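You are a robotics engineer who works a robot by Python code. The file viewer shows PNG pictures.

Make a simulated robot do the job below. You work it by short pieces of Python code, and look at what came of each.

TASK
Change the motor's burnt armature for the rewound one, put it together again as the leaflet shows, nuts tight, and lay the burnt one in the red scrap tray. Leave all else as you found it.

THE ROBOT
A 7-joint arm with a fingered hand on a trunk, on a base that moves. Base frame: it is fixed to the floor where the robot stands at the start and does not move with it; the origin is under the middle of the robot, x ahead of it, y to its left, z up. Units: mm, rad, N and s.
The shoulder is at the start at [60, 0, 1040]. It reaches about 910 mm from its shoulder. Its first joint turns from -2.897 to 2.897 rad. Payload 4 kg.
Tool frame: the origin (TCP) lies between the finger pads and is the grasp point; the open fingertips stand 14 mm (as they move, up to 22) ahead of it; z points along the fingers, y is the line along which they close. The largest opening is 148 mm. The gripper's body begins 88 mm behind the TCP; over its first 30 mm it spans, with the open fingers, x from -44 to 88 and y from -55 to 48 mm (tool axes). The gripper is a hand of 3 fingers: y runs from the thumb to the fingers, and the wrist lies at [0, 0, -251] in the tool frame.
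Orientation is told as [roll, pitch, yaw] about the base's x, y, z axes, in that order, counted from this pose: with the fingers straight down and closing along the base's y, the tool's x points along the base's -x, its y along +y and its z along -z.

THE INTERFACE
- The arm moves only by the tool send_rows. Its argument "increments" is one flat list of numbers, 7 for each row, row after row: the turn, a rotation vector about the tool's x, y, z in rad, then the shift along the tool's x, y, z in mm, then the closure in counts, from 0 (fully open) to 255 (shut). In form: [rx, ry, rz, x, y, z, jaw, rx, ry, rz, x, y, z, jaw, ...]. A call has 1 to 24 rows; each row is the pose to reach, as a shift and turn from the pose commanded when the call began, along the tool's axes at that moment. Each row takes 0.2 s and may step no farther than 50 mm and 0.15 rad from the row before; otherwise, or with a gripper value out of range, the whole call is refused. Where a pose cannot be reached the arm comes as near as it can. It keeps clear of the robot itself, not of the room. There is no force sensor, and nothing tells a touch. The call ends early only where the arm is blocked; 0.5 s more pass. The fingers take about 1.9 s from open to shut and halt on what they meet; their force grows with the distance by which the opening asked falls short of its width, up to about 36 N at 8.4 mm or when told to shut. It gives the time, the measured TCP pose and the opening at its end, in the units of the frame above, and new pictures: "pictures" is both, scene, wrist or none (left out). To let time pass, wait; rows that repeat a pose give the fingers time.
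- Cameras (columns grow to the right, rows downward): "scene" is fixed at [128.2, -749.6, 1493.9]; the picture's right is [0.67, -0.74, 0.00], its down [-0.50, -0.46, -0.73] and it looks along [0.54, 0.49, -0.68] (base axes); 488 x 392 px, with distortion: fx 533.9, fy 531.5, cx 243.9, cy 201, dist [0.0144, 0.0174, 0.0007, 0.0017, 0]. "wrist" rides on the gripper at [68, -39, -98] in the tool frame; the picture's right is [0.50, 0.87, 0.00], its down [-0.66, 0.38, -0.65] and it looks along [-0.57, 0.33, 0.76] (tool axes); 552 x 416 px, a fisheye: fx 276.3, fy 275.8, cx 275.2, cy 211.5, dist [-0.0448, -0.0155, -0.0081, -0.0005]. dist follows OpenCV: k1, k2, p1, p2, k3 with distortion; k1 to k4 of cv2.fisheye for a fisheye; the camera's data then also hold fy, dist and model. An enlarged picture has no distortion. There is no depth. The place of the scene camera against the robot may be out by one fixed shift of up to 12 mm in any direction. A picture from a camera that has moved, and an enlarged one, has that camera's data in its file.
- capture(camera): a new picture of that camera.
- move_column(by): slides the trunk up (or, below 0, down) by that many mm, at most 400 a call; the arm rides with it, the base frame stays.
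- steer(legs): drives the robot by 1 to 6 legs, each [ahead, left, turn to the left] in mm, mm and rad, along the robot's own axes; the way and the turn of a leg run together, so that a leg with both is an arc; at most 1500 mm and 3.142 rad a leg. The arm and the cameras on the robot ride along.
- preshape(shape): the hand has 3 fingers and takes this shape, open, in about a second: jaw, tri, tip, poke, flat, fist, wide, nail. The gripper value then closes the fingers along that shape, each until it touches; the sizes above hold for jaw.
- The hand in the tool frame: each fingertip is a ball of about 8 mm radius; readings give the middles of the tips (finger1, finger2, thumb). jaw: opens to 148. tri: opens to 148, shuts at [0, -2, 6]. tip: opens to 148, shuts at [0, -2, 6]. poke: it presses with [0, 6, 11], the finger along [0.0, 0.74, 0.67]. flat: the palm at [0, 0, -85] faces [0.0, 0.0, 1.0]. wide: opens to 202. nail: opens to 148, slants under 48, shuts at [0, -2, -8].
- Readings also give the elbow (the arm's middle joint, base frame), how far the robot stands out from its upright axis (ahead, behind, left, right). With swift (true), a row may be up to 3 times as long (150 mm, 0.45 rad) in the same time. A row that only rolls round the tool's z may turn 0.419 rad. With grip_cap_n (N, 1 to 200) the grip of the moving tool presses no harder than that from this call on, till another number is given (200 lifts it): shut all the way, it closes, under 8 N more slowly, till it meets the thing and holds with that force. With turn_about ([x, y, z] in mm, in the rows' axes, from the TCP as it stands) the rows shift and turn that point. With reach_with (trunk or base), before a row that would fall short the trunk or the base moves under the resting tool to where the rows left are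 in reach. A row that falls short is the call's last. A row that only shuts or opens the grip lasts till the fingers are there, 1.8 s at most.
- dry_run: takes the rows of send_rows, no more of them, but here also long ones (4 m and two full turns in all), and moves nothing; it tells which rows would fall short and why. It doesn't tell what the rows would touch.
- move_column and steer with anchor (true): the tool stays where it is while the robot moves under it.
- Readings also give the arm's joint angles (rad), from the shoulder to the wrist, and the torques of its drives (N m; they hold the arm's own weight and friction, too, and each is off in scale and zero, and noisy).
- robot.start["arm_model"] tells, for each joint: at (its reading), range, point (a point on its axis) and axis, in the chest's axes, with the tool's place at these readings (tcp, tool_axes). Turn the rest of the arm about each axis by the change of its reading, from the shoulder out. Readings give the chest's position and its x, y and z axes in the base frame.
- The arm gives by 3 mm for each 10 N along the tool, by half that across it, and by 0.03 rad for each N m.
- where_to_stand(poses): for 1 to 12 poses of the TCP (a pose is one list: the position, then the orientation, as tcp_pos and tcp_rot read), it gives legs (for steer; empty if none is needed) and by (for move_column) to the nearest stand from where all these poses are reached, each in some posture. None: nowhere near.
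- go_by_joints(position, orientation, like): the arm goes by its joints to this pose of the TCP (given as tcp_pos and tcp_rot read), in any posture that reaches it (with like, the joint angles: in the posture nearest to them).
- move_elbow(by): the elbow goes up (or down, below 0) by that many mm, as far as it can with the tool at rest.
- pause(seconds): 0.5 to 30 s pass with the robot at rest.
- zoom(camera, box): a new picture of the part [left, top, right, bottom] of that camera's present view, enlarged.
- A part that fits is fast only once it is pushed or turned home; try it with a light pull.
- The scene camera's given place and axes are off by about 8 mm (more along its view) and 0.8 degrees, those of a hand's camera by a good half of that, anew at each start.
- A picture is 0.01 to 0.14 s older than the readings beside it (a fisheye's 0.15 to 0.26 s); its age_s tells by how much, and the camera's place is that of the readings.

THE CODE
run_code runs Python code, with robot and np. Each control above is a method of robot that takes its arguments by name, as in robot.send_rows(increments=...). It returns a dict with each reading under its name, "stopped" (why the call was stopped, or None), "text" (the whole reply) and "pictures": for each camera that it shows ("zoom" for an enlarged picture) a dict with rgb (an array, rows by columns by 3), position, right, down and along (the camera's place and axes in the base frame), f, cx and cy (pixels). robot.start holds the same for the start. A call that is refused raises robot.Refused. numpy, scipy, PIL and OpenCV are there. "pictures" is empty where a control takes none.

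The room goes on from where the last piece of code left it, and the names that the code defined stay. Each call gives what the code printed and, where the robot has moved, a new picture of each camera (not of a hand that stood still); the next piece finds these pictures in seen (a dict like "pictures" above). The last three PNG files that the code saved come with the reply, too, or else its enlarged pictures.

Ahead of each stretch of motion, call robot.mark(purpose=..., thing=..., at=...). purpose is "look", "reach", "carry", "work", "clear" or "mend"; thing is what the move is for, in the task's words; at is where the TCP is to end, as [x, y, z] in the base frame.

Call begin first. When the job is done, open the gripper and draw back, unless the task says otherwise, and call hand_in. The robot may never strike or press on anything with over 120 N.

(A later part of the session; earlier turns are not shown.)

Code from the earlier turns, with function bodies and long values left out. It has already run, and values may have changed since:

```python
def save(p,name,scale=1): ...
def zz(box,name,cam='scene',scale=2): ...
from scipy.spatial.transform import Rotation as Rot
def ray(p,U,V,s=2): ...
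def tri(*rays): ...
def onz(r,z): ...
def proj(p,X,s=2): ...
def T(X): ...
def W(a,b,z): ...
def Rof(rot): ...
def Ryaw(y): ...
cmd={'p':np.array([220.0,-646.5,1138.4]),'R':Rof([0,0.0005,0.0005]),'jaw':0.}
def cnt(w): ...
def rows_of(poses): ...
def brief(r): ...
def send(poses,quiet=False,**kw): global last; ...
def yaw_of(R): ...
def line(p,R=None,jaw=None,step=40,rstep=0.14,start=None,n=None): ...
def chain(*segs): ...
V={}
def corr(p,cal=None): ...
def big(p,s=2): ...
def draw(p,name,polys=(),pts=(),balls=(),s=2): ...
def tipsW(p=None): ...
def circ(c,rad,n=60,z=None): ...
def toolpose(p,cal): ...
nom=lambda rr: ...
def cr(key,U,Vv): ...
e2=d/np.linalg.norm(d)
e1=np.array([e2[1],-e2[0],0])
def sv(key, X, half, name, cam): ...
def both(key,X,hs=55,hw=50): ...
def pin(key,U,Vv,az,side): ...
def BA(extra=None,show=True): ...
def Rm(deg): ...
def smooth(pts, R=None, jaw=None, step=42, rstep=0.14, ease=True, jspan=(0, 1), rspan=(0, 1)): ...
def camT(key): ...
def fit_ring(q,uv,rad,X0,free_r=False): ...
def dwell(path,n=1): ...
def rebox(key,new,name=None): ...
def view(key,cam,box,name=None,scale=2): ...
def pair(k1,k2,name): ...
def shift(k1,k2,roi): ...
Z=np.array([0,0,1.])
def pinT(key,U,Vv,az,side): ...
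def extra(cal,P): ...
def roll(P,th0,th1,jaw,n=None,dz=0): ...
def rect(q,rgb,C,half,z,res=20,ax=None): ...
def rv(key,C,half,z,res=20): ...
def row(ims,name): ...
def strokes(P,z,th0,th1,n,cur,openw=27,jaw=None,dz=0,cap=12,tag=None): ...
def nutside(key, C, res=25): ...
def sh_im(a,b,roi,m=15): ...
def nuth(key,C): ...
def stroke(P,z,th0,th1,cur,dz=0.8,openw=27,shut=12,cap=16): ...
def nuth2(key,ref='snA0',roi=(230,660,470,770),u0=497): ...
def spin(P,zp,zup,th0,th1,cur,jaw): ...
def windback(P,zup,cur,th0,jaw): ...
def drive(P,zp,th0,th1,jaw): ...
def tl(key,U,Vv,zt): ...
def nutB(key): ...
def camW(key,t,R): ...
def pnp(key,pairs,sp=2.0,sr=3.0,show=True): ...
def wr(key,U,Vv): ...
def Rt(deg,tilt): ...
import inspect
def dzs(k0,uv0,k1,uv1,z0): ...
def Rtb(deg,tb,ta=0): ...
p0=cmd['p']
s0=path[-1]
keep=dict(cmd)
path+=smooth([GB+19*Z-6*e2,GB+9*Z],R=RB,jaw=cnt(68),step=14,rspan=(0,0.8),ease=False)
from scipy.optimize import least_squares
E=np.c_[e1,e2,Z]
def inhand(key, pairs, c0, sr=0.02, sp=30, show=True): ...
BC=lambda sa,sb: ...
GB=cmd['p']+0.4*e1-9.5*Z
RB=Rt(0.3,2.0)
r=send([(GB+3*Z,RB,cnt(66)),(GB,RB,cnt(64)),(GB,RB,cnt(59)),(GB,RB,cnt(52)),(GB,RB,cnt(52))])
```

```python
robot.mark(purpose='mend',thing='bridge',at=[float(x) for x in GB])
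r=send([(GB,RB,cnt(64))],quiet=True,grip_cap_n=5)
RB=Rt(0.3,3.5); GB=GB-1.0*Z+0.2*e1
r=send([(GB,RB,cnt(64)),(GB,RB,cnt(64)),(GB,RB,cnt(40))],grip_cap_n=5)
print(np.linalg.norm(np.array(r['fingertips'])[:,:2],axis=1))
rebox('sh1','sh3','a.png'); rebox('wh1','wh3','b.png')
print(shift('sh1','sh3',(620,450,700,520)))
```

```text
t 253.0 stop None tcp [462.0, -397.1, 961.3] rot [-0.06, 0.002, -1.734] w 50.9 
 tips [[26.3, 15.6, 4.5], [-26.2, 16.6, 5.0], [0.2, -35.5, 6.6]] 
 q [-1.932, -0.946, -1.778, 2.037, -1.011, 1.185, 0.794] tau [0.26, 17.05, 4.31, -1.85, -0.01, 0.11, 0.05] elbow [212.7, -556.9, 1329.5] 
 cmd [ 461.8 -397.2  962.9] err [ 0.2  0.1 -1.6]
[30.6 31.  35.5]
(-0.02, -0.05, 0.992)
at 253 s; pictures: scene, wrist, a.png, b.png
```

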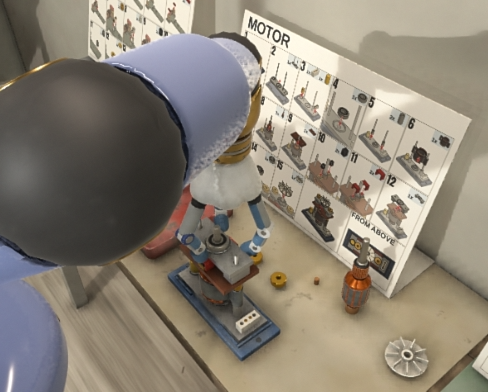

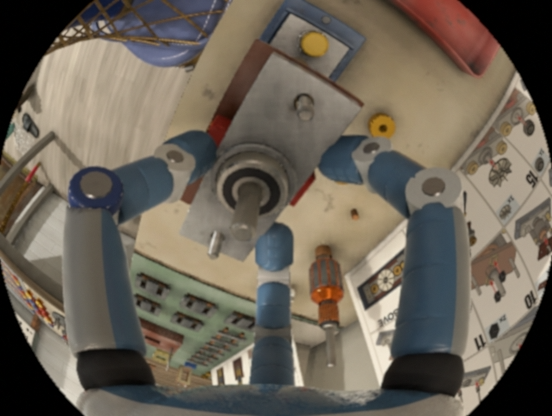

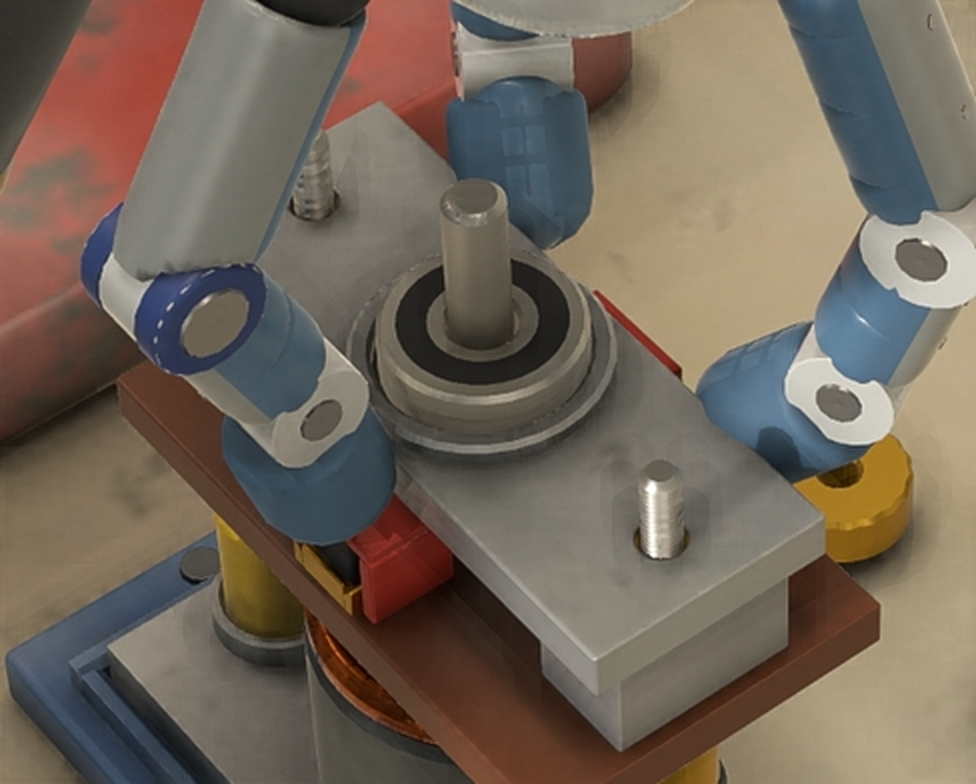

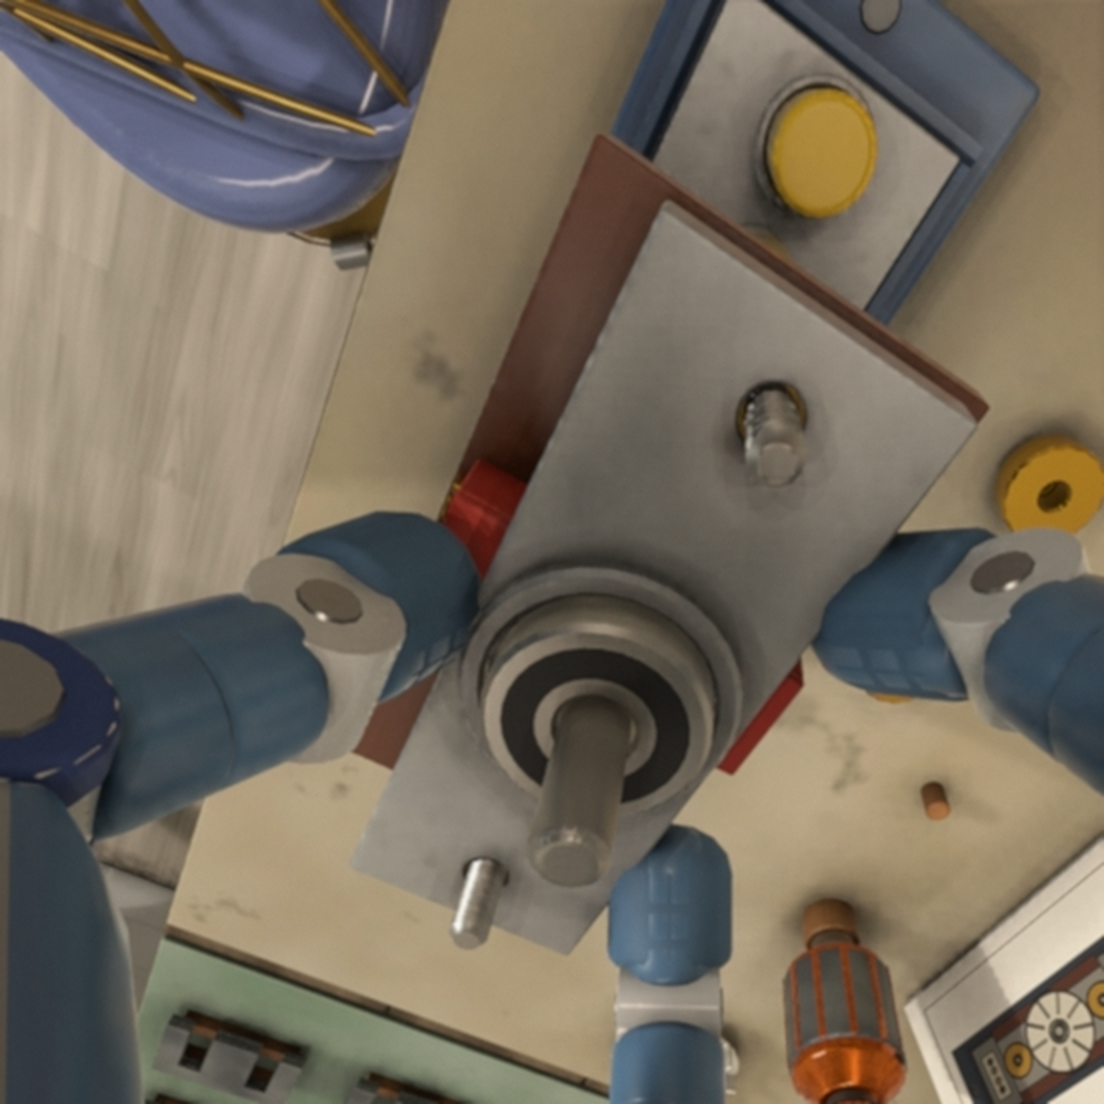

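```python
robot.mark(purpose='carry',thing='bridge',at=[float(x) for x in GB+70*Z])
r=send(dwell([(GB+dz*Z,RB,cnt(40)) for dz in (1.5,3.2,5)]))
print(np.linalg.norm(np.array(r['fingertips'])[:,:2],axis=1))
rebox('sh1','sh4','a.png'); rebox('wh1','wh4','b.png')
for roi in [(560,620,640,700),(780,490,840,560),(350,90,430,140)]: print(shift('sh3','sh4',roi))
```

```text
t 254.2 stop None tcp [461.7, -396.5, 967.0] rot [-0.06, 0.002, -1.734] w 49.8 
 tips [[23.9, 17.3, 4.7], [-24.7, 17.4, 5.7], [0.2, -35.5, 6.6]] 
 q [-1.929, -0.941, -1.77, 2.033, -1.002, 1.192, 0.789] tau [-0.18, 17.49, 4.71, -2.72, -0.03, 0.14, 0.03] elbow [215.2, -556.4, 1332.6] 
 cmd [ 461.8 -397.2  967.9] err [-0.1  0.7 -0.9]
[29.5 30.2 35.5]
(-0.89, -21.22, 0.953)
(-20.22, -8.12, 0.747)
(-1.14, -18.76, 0.939)
at 254 s; pictures: scene, wrist, a.png, b.png
```

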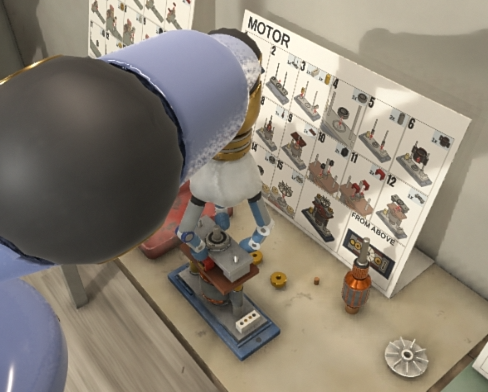

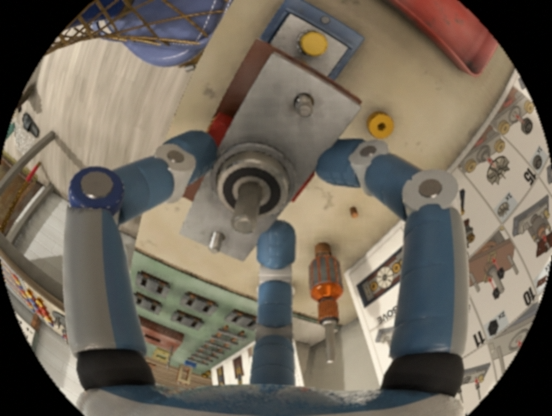

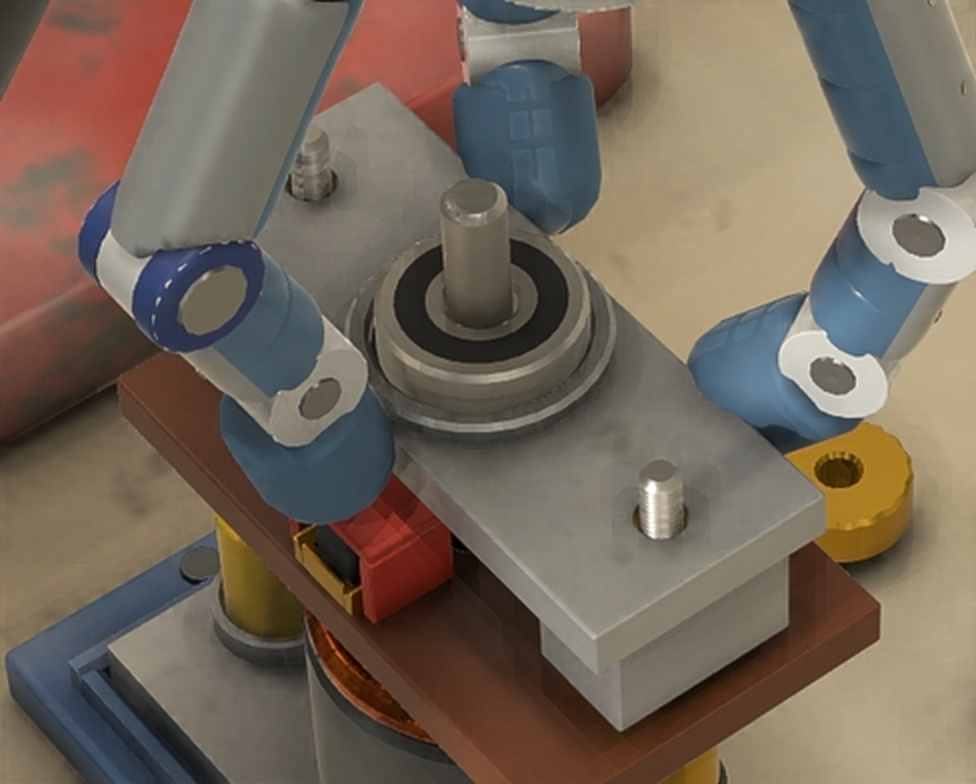

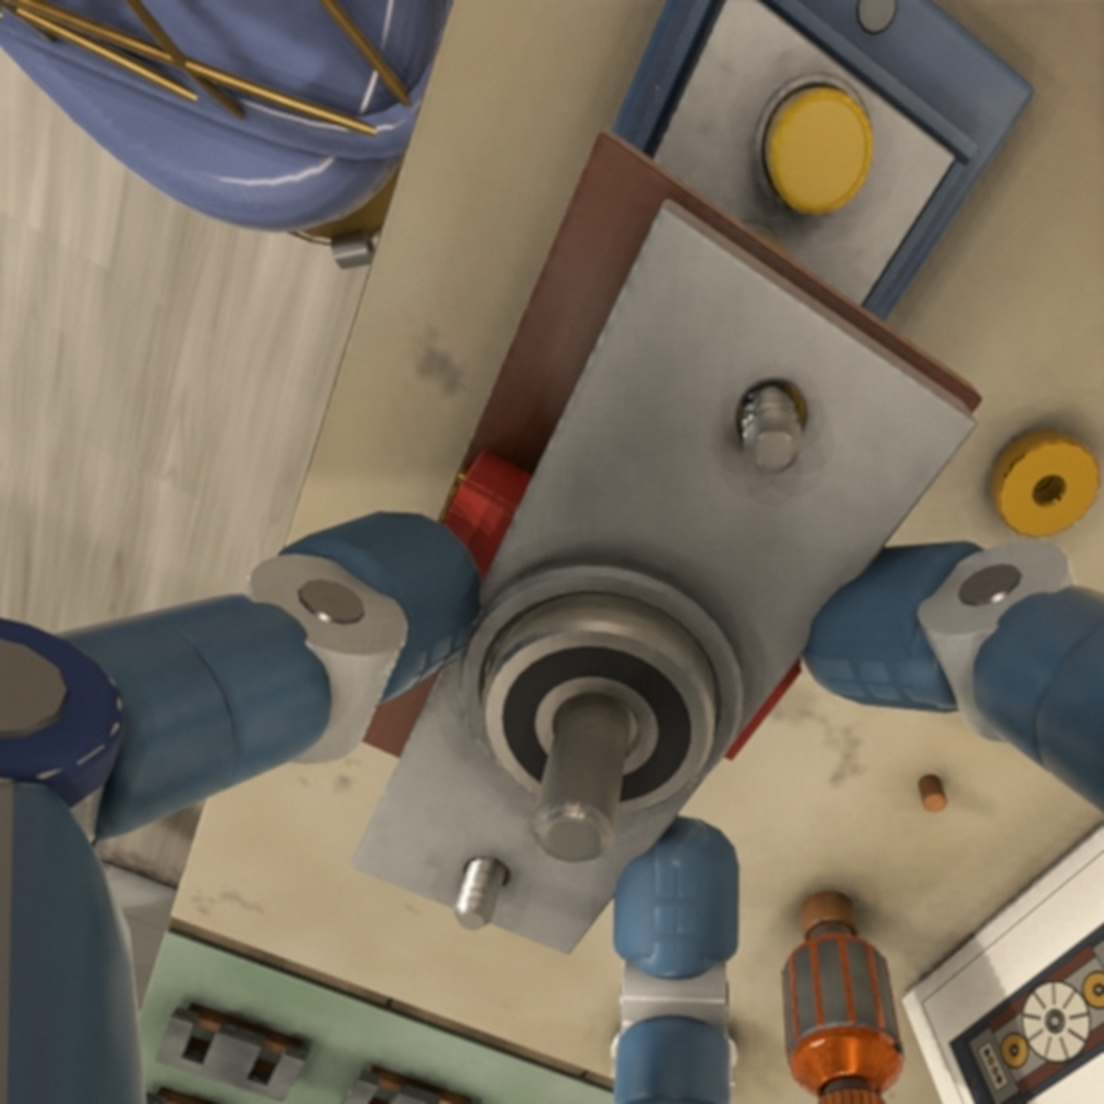

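```python
r=send([(GB+dz*Z,RB,cnt(40)) for dz in (9,15,22,28,31)])
print(np.linalg.norm(np.array(r['fingertips'])[:,:2],axis=1))
rebox('sh1','sh5','a.png'); rebox('wh1','wh5','b.png')
for roi in [(930,380,1000,450),(640,185,700,240),(340,830,400,890),(540,915,600,970),(930,540,1060,620)]: print(shift('wh4','wh5',roi))
```

```text
t 255.5 stop None tcp [461.9, -395.5, 992.8] rot [-0.058, 0.001, -1.734] w 49.8 
 tips [[23.9, 17.3, 4.7], [-24.7, 17.4, 5.7], [0.2, -35.5, 6.6]] 
 q [-1.902, -0.906, -1.716, 2.014, -0.948, 1.236, 0.761] tau [-0.43, 16.31, 4.32, -2.9, 0.04, 0.1, 0.04] elbow [206.1, -550.4, 1344.1] 
 cmd [ 461.8 -397.2  993.9] err [ 0.1  1.7 -1.1]
[29.5 30.2 35.5]
(-38.45, -28.67, 0.797)
(1.23, 0.95, 0.951)
(-0.06, -0.76, 0.918)
(0.08, 0.13, 0.977)
(-0.72, 1.27, 0.984)
at 256 s; pictures: scene, wrist, a.png, b.png
```

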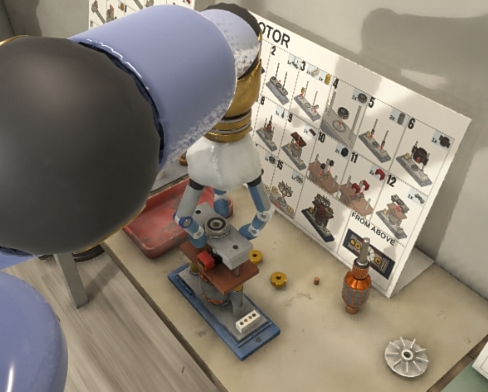

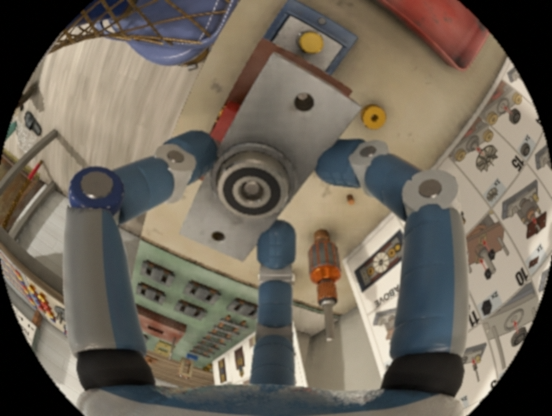

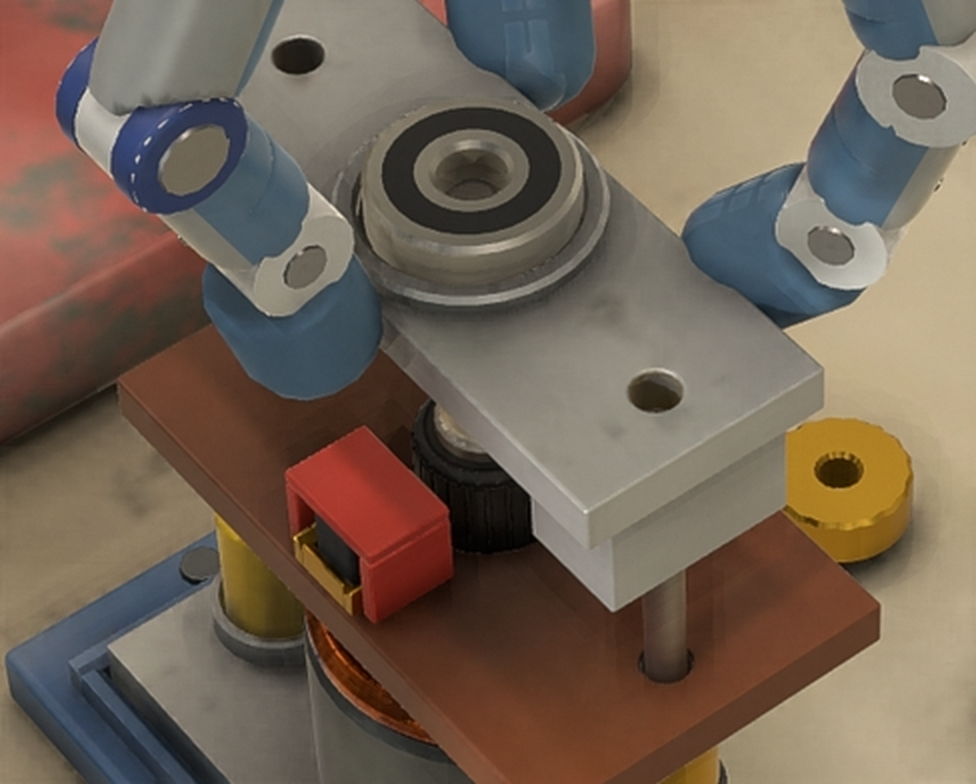

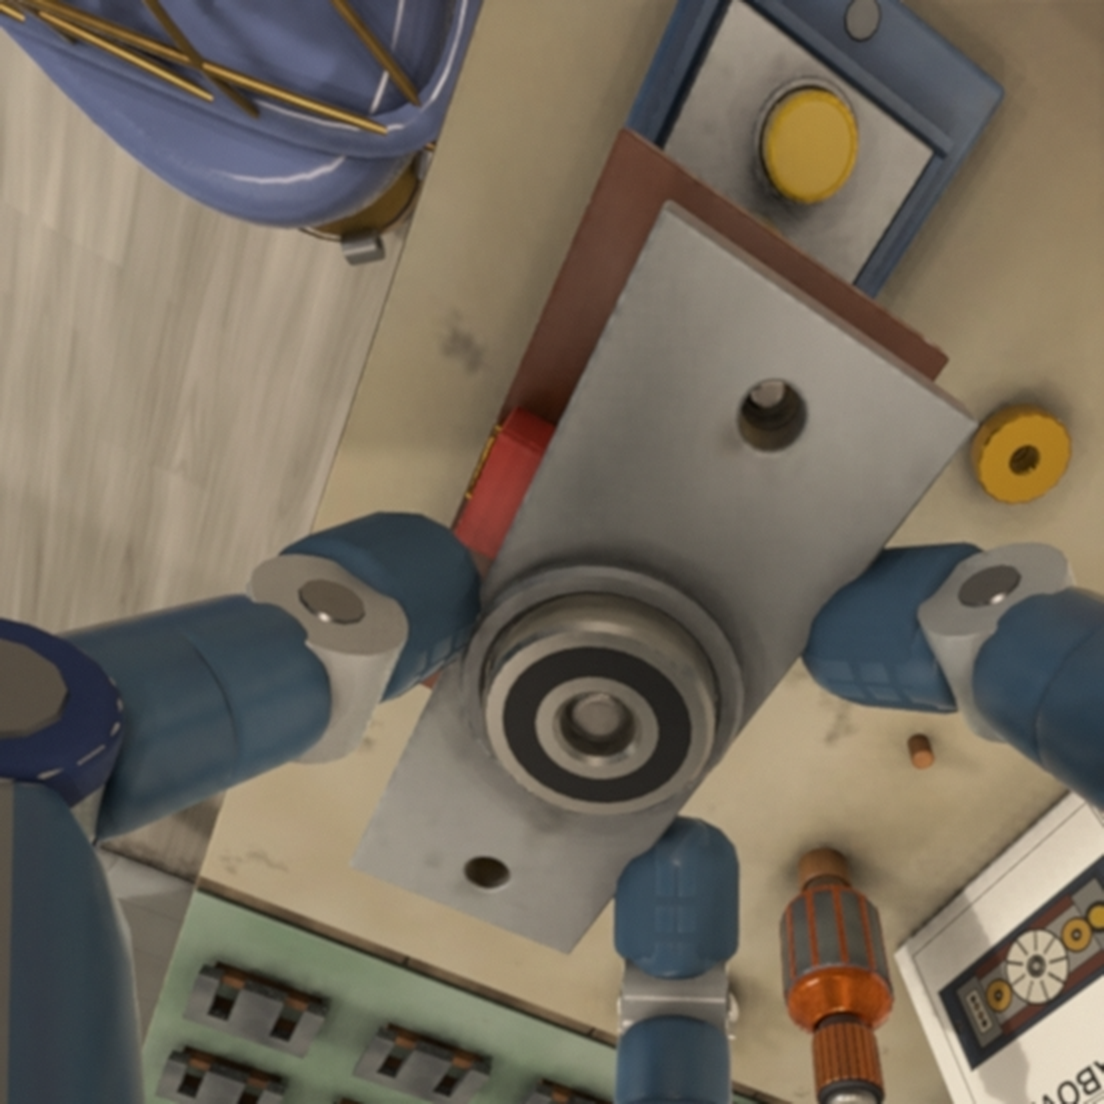

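```python
GBm=GB.copy()
BRP=W(58,-197,854.3)
robot.mark(purpose='carry',thing='bridge',at=[float(x) for x in BRP])
path=[(GB+dz*Z,RB,cnt(40)) for dz in (38,47)]
keep=dict(cmd); cmd['p']=path[-1][0]
path+=smooth([GB+82*Z,W(40,-150,1030),BRP+70*Z,BRP+10*Z],step=30)
cmd.update(keep)
path+=[(BRP+5*Z,RB,cnt(40)),(BRP+2.5*Z,RB,cnt(40))]
print([tuple(np.round(T(p))) for p,_,_ in path][:8],len(path))
r=send(dwell(path))
both('i1',W(50,-197,845),60,62)
```

```text
[(np.float64(9.0), np.float64(-1.0), np.float64(1001.0)), (np.float64(9.0), np.float64(-1.0), np.float64(1010.0)), (np.float64(9.0), np.float64(-1.0), np.float64(1024.0)), (np.float64(12.0), np.float64(-15.0), np.float64(1043.0)), (np.float64(18.0), np.float64(-43.0), np.float64(1041.0)), (np.float64(24.0), np.float64(-70.0), np.float64(1038.0)), (np.float64(29.0), np.float64(-98.0), np.float64(1035.0)), (np.float64(35.0), np.float64(-125.0), np.float64(1033.0))] 18
t 259.5 stop None tcp [477.0, -599.5, 855.3] rot [-0.06, 0.001, -1.735] w 49.6 
 tips [[23.1, 16.8, 4.9], [-22.5, 15.9, 5.4], [0.2, -35.5, 6.6]] 
 q [-1.813, -1.23, -2.03, 1.651, -1.208, 1.168, 0.319] tau [0.17, 23.11, 5.21, -1.91, -0.12, 0.09, 0.0] elbow [193.6, -617.1, 1237.1] 
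 cmd [ 476.4 -598.2  856.8] err [ 0.6 -1.3 -1.5]
at 259 s; pictures: scene, wrist, a.png, b.png
```

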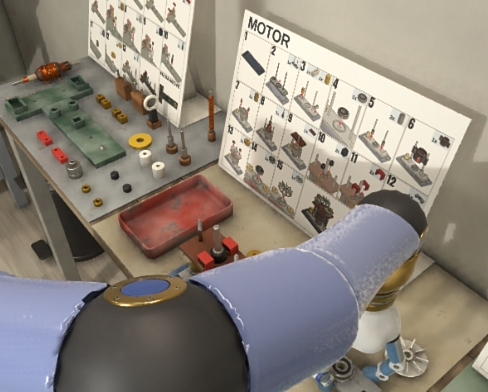

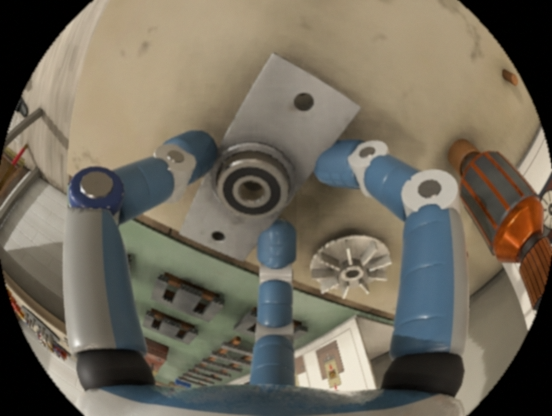

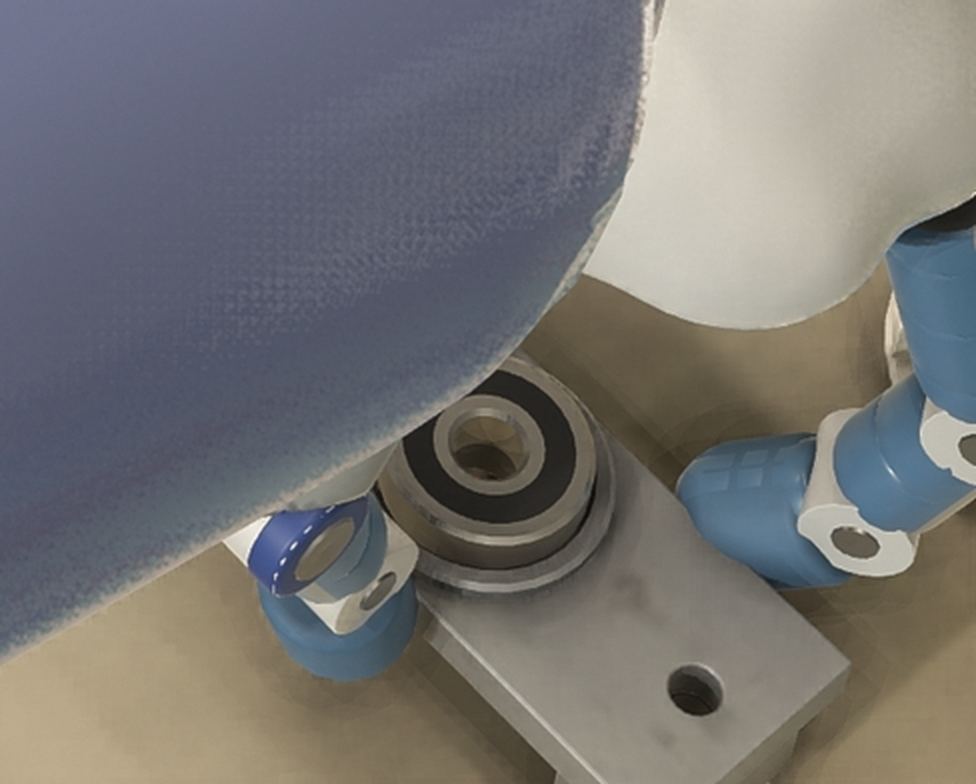

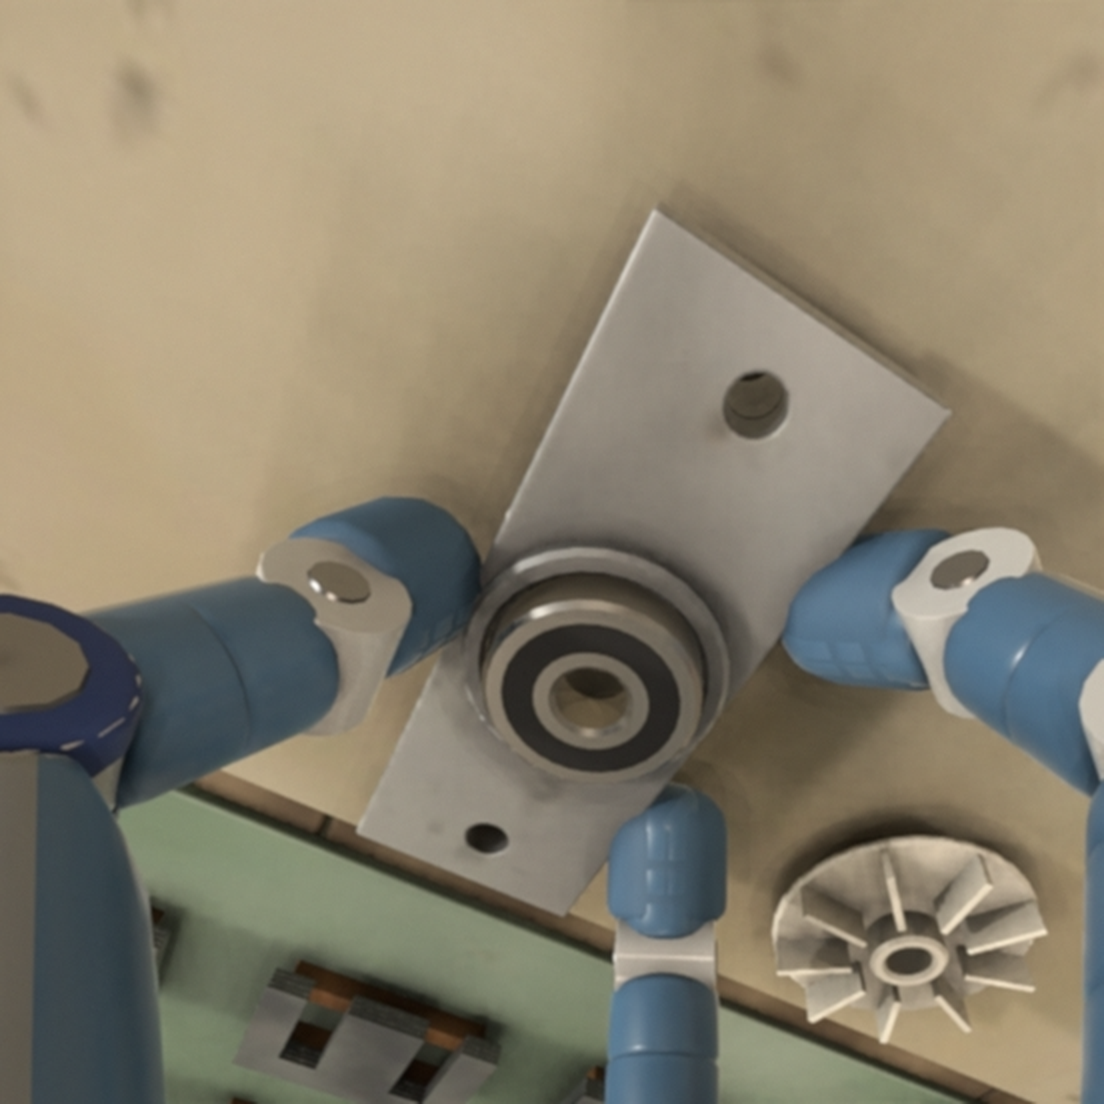

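```python
x=inhand('wh5',[(BC(-1,1),(671,200)),(BC(1,1),(975,421)),(BC(1,-1),(569,953)),(BC(-1,-1),(353,862))],np.array([-8.5,0,-1]),sr=0.03)
x=inhand('wi1',[(BC(-1,1),(657,208)),(BC(1,1),(951,412)),(BC(1,-1),(566,915)),(BC(-1,-1),(357,831))],np.array([-8.5,0,-1]),sr=0.03)
BRP=BRP+0.7*Z
r=send([(BRP,RB,cnt(40)),(BRP,RB,cnt(40)),(BRP,RB,cnt(64))])
rebox('wi1','wi2','b.png')
for roi in [(900,380,970,450),(630,190,690,250),(340,800,400,860),(540,880,600,930),(780,830,1050,1050)]: print(shift('wi1','wi2',roi))
view('s0','scene',[170,205,270,285],'a.png')
```

```text
wh5 part-TCP (a,b,z) [-9.   1.3 -1.5] rot deg [-0.6 -1.2 -0. ] sd [0.1 0.1 0.3 0.3 0.6 0.1] res [3.2 4.1 2.8 0.5]
wi1 part-TCP (a,b,z) [-9.   1.1 -0.8] rot deg [0.1 0.  0.1] sd [0.1 0.1 0.4 0.3 0.7 0.1] res [0.4 1.1 3.5 2.7]
t 260.9 stop None tcp [476.8, -597.5, 853.9] rot [-0.06, 0.001, -1.735] w 64.4 
 tips [[34.4, 20.3, 6.3], [-35.8, 20.3, 6.2], [0.5, -40.5, 6.1]] 
 q [-1.813, -1.234, -2.032, 1.649, -1.211, 1.166, 0.318] tau [-0.27, 22.26, 4.67, -1.82, -0.06, 0.08, 0.07] elbow [195.8, -615.4, 1238.3] 
 cmd [ 476.4 -598.2  855. ] err [ 0.4  0.7 -1.1]
(-1.8, -1.46, 0.958)
(-0.68, -0.54, 0.982)
(-0.07, 0.37, 0.931)
(-2.98, 0.67, 0.918)
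(2.2, 5.65, 0.919)
at 261 s; pictures: scene, wrist, b.png, a.png
```

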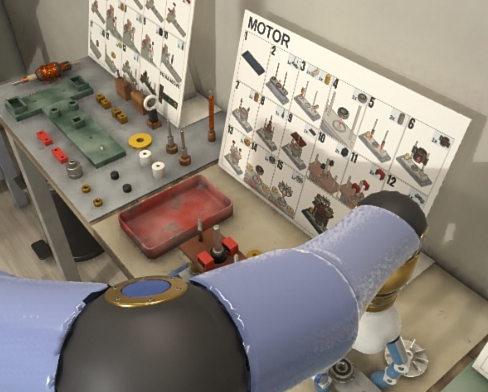

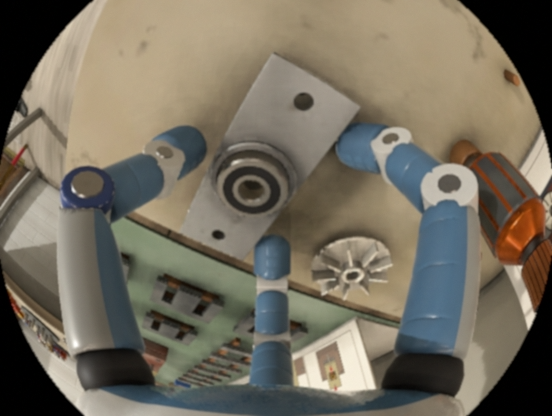

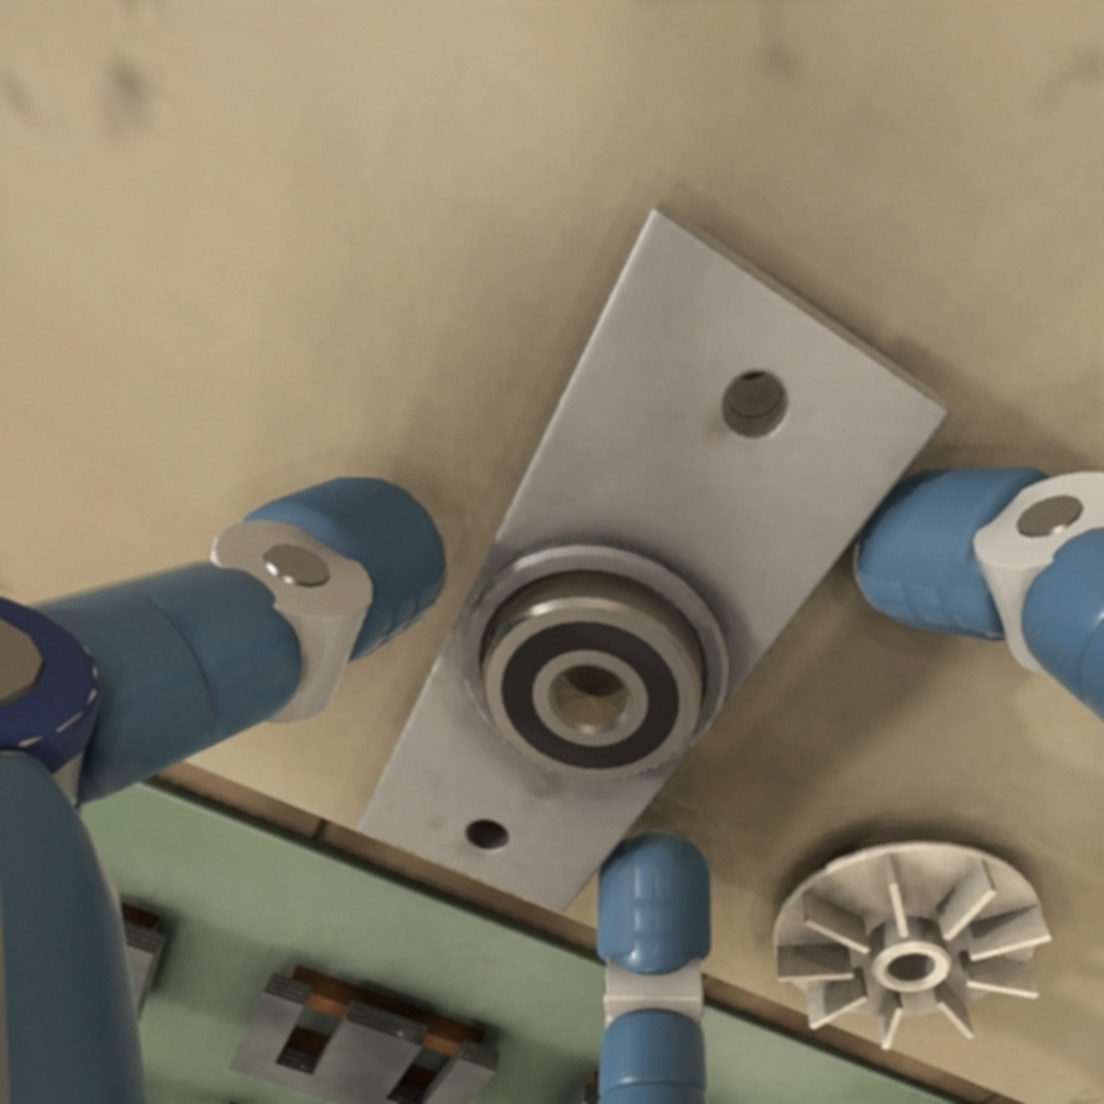

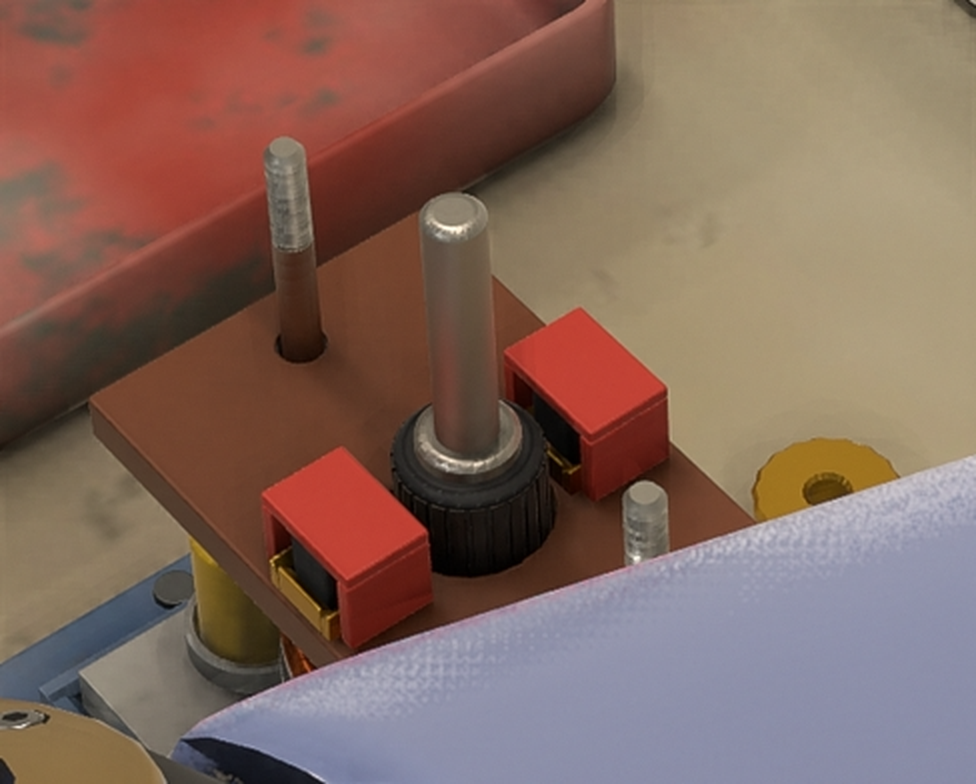

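```python
for uv in [(262,494),(343,447),(428,535),(345,584),(505,350),(579,308),(666,389),(587,437)]: print('clip',np.round(T(onz(cr('s0',*uv),951)),1))
print('clip foot',np.round(T(onz(cr('s0',352,648),936.5)),1),np.round(T(onz(cr('s0',432,603),936.5)),1),np.round(T(onz(cr('s0',668,459),936.5)),1))
print('plate corner',np.round(T(onz(cr('s0',90,399),936.5)),1))
print('shaft top',np.round(T(onz(cr('s0',454,210),996.4)),1),'studs',np.round(T(onz(cr('s0',286,148),976.9)),1),np.round(T(onz(cr('s0',646,492),976.5)),1))
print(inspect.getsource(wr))
view('wn','wrist',[60,215,500,416],'b.png')
for uv in [(815,995),(778,1005),(862,1000),(630,1005),(720,1003),(520,1005),(590,1000),(905,965)]: print(uv,np.round(T(onz(wr('wg1',*uv),845)),0),np.round(T(onz(wr('wg1',*uv),830)),0))
print('fan hub',np.round(T(onz(wr('wi2',910,964),846.6)),1))
for uv in [(994,887),(1050,937),(1037,995),(972,1037),(887,1047),(812,1027),(780,975),(806,892),(890,856)]: print(np.round(T(onz(wr('wi2',*uv),846.6)),1))
```

```text
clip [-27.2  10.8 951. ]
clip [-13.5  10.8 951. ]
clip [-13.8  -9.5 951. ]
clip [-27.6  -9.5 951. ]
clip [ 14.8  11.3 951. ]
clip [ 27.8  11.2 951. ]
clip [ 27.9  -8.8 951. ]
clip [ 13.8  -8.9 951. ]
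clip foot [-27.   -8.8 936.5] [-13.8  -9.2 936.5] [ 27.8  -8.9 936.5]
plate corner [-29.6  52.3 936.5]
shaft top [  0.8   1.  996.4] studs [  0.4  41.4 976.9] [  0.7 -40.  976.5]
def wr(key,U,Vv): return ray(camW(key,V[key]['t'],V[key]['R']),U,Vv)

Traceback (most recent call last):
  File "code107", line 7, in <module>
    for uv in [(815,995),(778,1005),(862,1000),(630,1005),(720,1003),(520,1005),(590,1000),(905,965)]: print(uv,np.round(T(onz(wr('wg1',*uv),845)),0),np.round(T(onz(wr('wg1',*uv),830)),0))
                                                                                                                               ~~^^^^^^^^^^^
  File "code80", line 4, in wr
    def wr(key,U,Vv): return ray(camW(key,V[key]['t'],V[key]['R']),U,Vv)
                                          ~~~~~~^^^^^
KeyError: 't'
at 261 s; pictures: b.png
```

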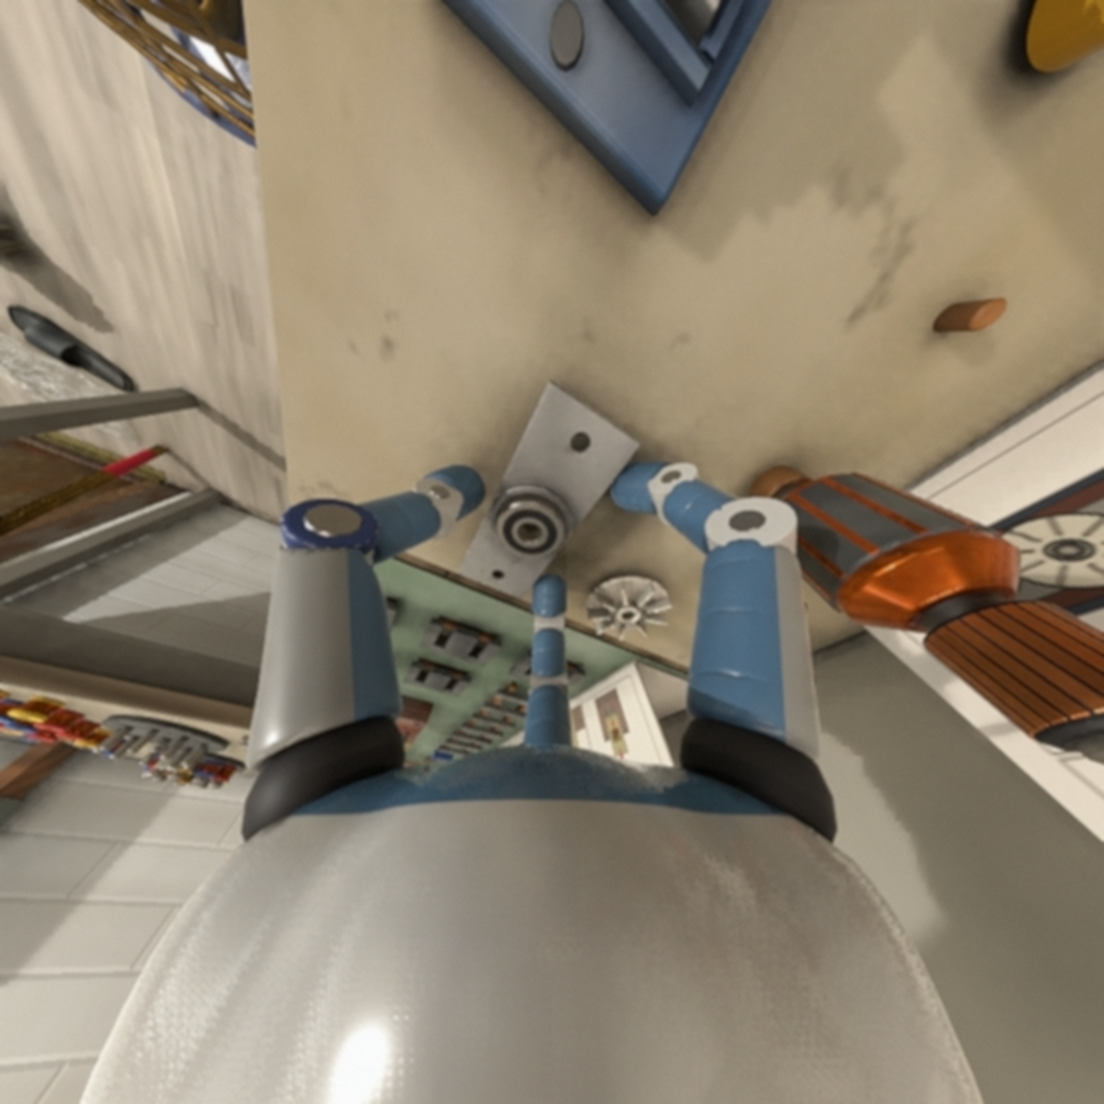

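```python
def wr0(key,U,Vv,off=(0.3,1.2,-1.0)): return ray(camW(key,V[key]['cmdp']+np.array(off),V[key]['cmdR']),U,Vv)
for uv in [(815,995),(778,1005),(862,1000),(630,1005),(720,1003),(520,1005),(590,1000),(905,965)]: print(uv,np.round(T(onz(wr0('wg1',*uv),845)),0),np.round(T(onz(wr0('wg1',*uv),830)),0))
print('fan hub',np.round(T(onz(wr0('wi2',910,964,(0.4,0.3,-1)),846.6)),1))
pts=np.array([T(onz(wr0('wi2',*uv,(0.4,0.3,-1)),846.6)) for uv in [(994,887),(1050,937),(1037,995),(972,1037),(887,1047),(812,1027),(780,975),(806,892),(890,856)]])
print(np.round(pts,1),pts.mean(0))
```

```text
(815, 995) [ 147. -302.  845.] [ 156. -324.  830.]
(778, 1005) [ 124. -314.  845.] [ 132. -337.  830.]
(862, 1000) [ 180. -308.  845.] [ 191. -331.  830.]
(630, 1005) [  24. -313.  845.] [  25. -336.  830.]
(720, 1003) [  85. -311.  845.] [  90. -334.  830.]
(520, 1005) [ -51. -313.  845.] [ -55. -336.  830.]
(590, 1000) [  -4. -307.  845.] [  -4. -330.  830.]
(905, 965) [ 196. -270.  845.] [ 208. -290.  830.]
fan hub [ 137.3 -229.5  846.6]
[[ 135.2 -203.8  846.6]
 [ 153.8 -208.4  846.6]
 [ 165.3 -223.   846.6]
 [ 164.9 -241.7  846.6]
 [ 152.4 -255.1  846.6]
 [ 134.1 -258.3  846.6]
 [ 117.8 -247.1  846.6]
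 [ 107.4 -223.7  846.6]
 [ 114.3 -207.8  846.6]] [ 138.3 -229.9  846.6]
at 261 s; pictures: none, as the robot has not moved
```

```python
RE=Rm(-30+0.2)
GP=W(0.3,-15.8,937.6)-np.array([0.2,1.6,-0.9])
robot.mark(purpose='clear',thing='bridge',at=[float(x) for x in BRP+40*Z])
path=[(BRP+8*Z,RB,cnt(66)),(BRP+35*Z,RB,cnt(68))]
send(path,quiet=True)
robot.mark(purpose='reach',thing='brush plate',at=[float(x) for x in GP])
path=smooth([W(50,-190,1025),W(2,-30,1030),GP+55*Z,GP+18*Z],R=RE,jaw=cnt(82),step=42,rspan=(0.2,0.7),jspan=(0.2,0.7))
for p,R,j in path: print(np.round(T(p),1),round(j))
r=send(dwell(path))
both('j1',W(0,0,935),58,70)
```

```text
[  56.7 -195.9  911.4] 138
[  54.2 -193.7  954.2] 138
[  51.7 -191.5  997. ] 133
[  43.3 -167.7 1025.6] 128
[  31.  -126.6 1027. ] 123
[  18.6  -85.5 1028.3] 119
[   6.3  -44.4 1029.4] 114
[  0.7 -20.  999.2] 114
[  0.4 -17.4 970.8] 114
[  0.4 -17.4 956.5] 114
t 264.4 stop None tcp [448.6, -409.8, 954.8] rot [-0.002, 0.002, -2.261] w 81.5 
 tips [[41.9, 24.1, 5.8], [-42.4, 23.3, 5.5], [-0.1, -48.3, 6.4]] 
 q [-1.894, -0.775, -1.895, 2.135, -0.939, 0.962, 1.236] tau [0.39, 14.74, 3.7, -2.56, -0.05, -0.04, -0.02] elbow [194.6, -529.8, 1372.3] 
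 cmd [ 450.1 -411.4  956.5] err [-1.5  1.6 -1.7]
at 264 s; pictures: scene, wrist, a.png, b.png
```

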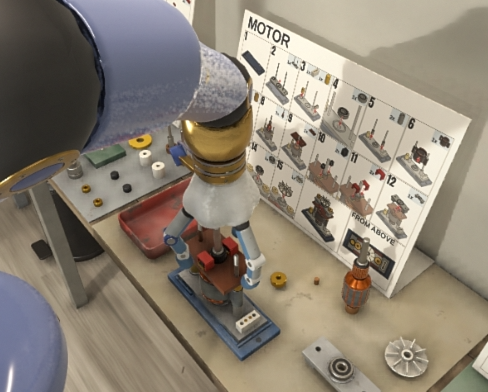

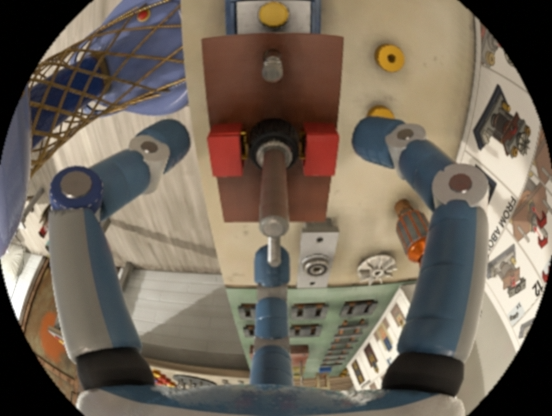

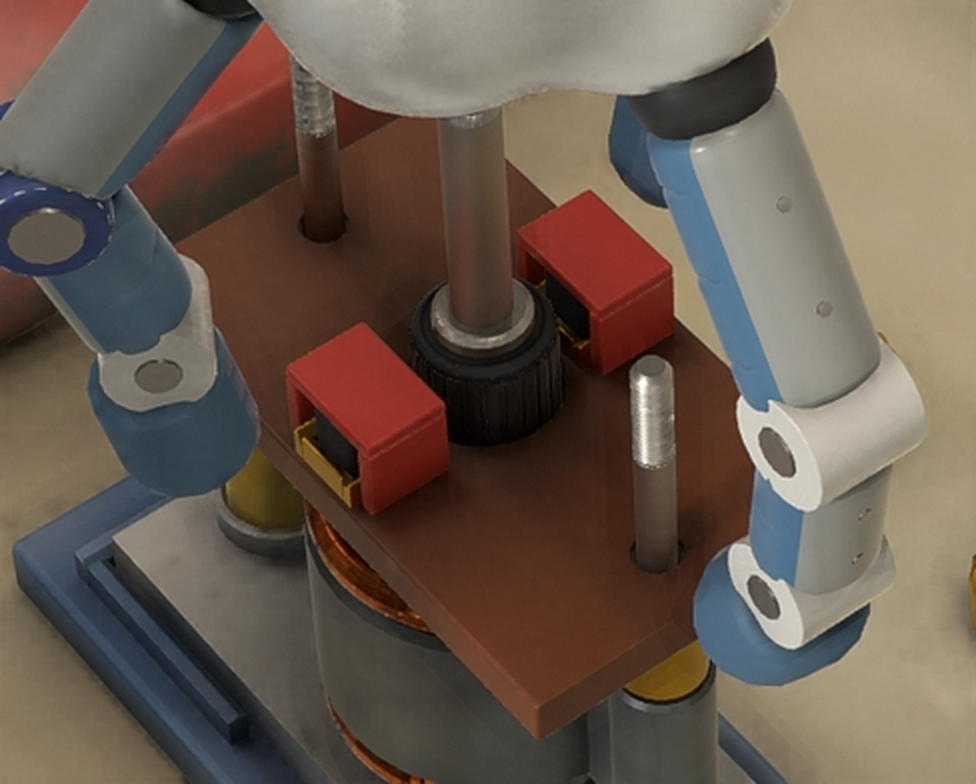

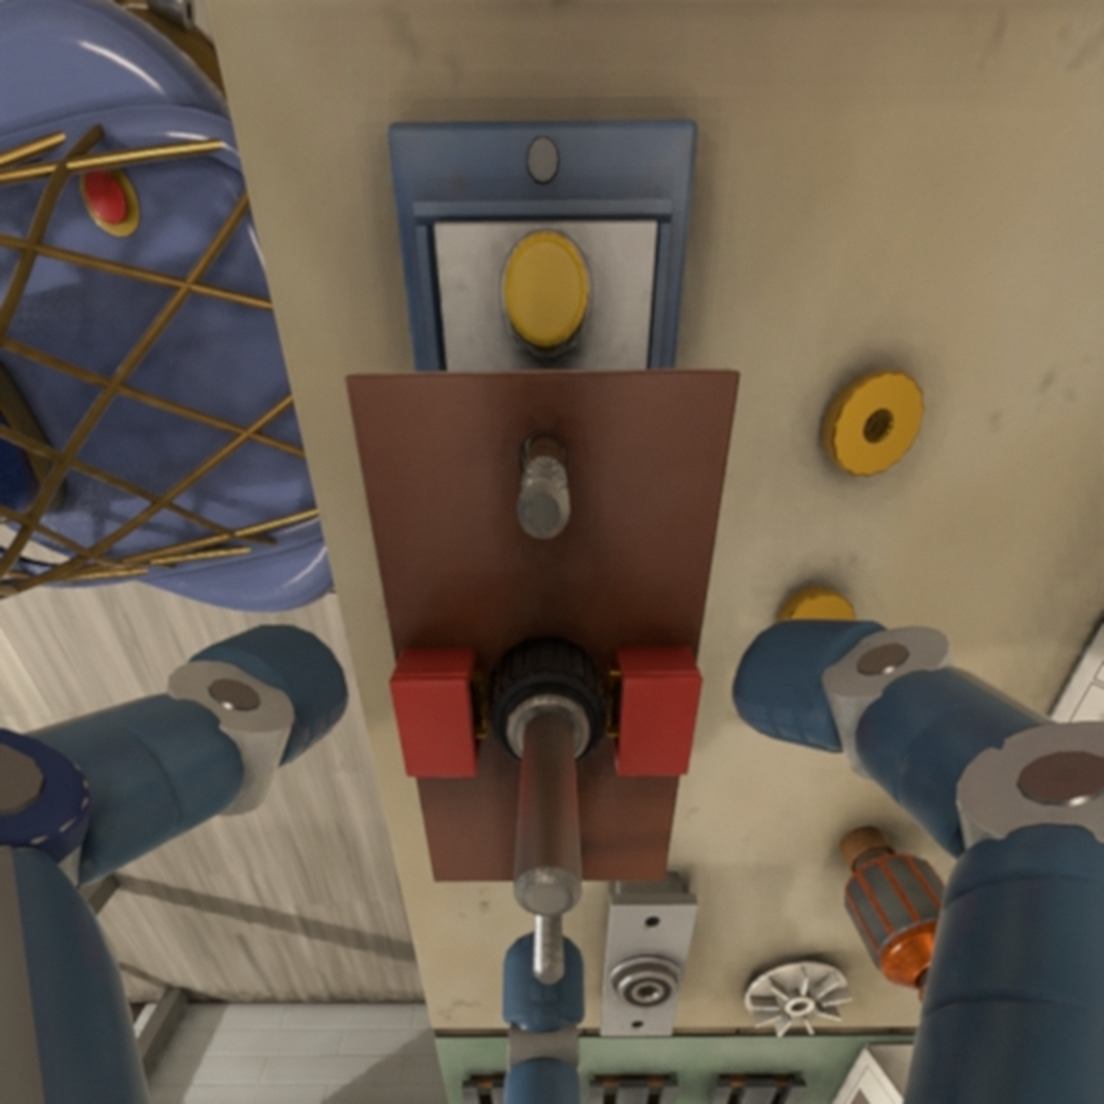

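```python
PC=lambda sa,sb:(29.3*sa,51.9*sb,0)
x=inhand('wj1',[(PC(-1,1),(347,377)),(PC(1,1),(739,371)),(PC(1,-1),(667,880)),(PC(-1,-1),(434,880))],np.array([0,16,-19]),sr=0.01)
print(np.round(tl('wj1',346,690,3),1),np.round(tl('wj1',735,688,3),1), np.round(E.T@cmd['R']@tl('wj1',346,690,3),1),np.round(E.T@cmd['R']@tl('wj1',735,688,3),1))
```

```text
wj1 part-TCP (a,b,z) [  1.7  15.7 -18.6] rot deg [ 0.2 -0.2  0.4] sd [0.1 0.1 0.4 0.3 0.5 0.1] res [0.9 0.2 3.4 3.5]
[  4.5 -41.3   3. ] [38.6 18.   3. ] [-33.6  24.4  -3. ] [34.8 24.5 -3. ]
at 264 s; pictures: none, as the robot has not moved
```

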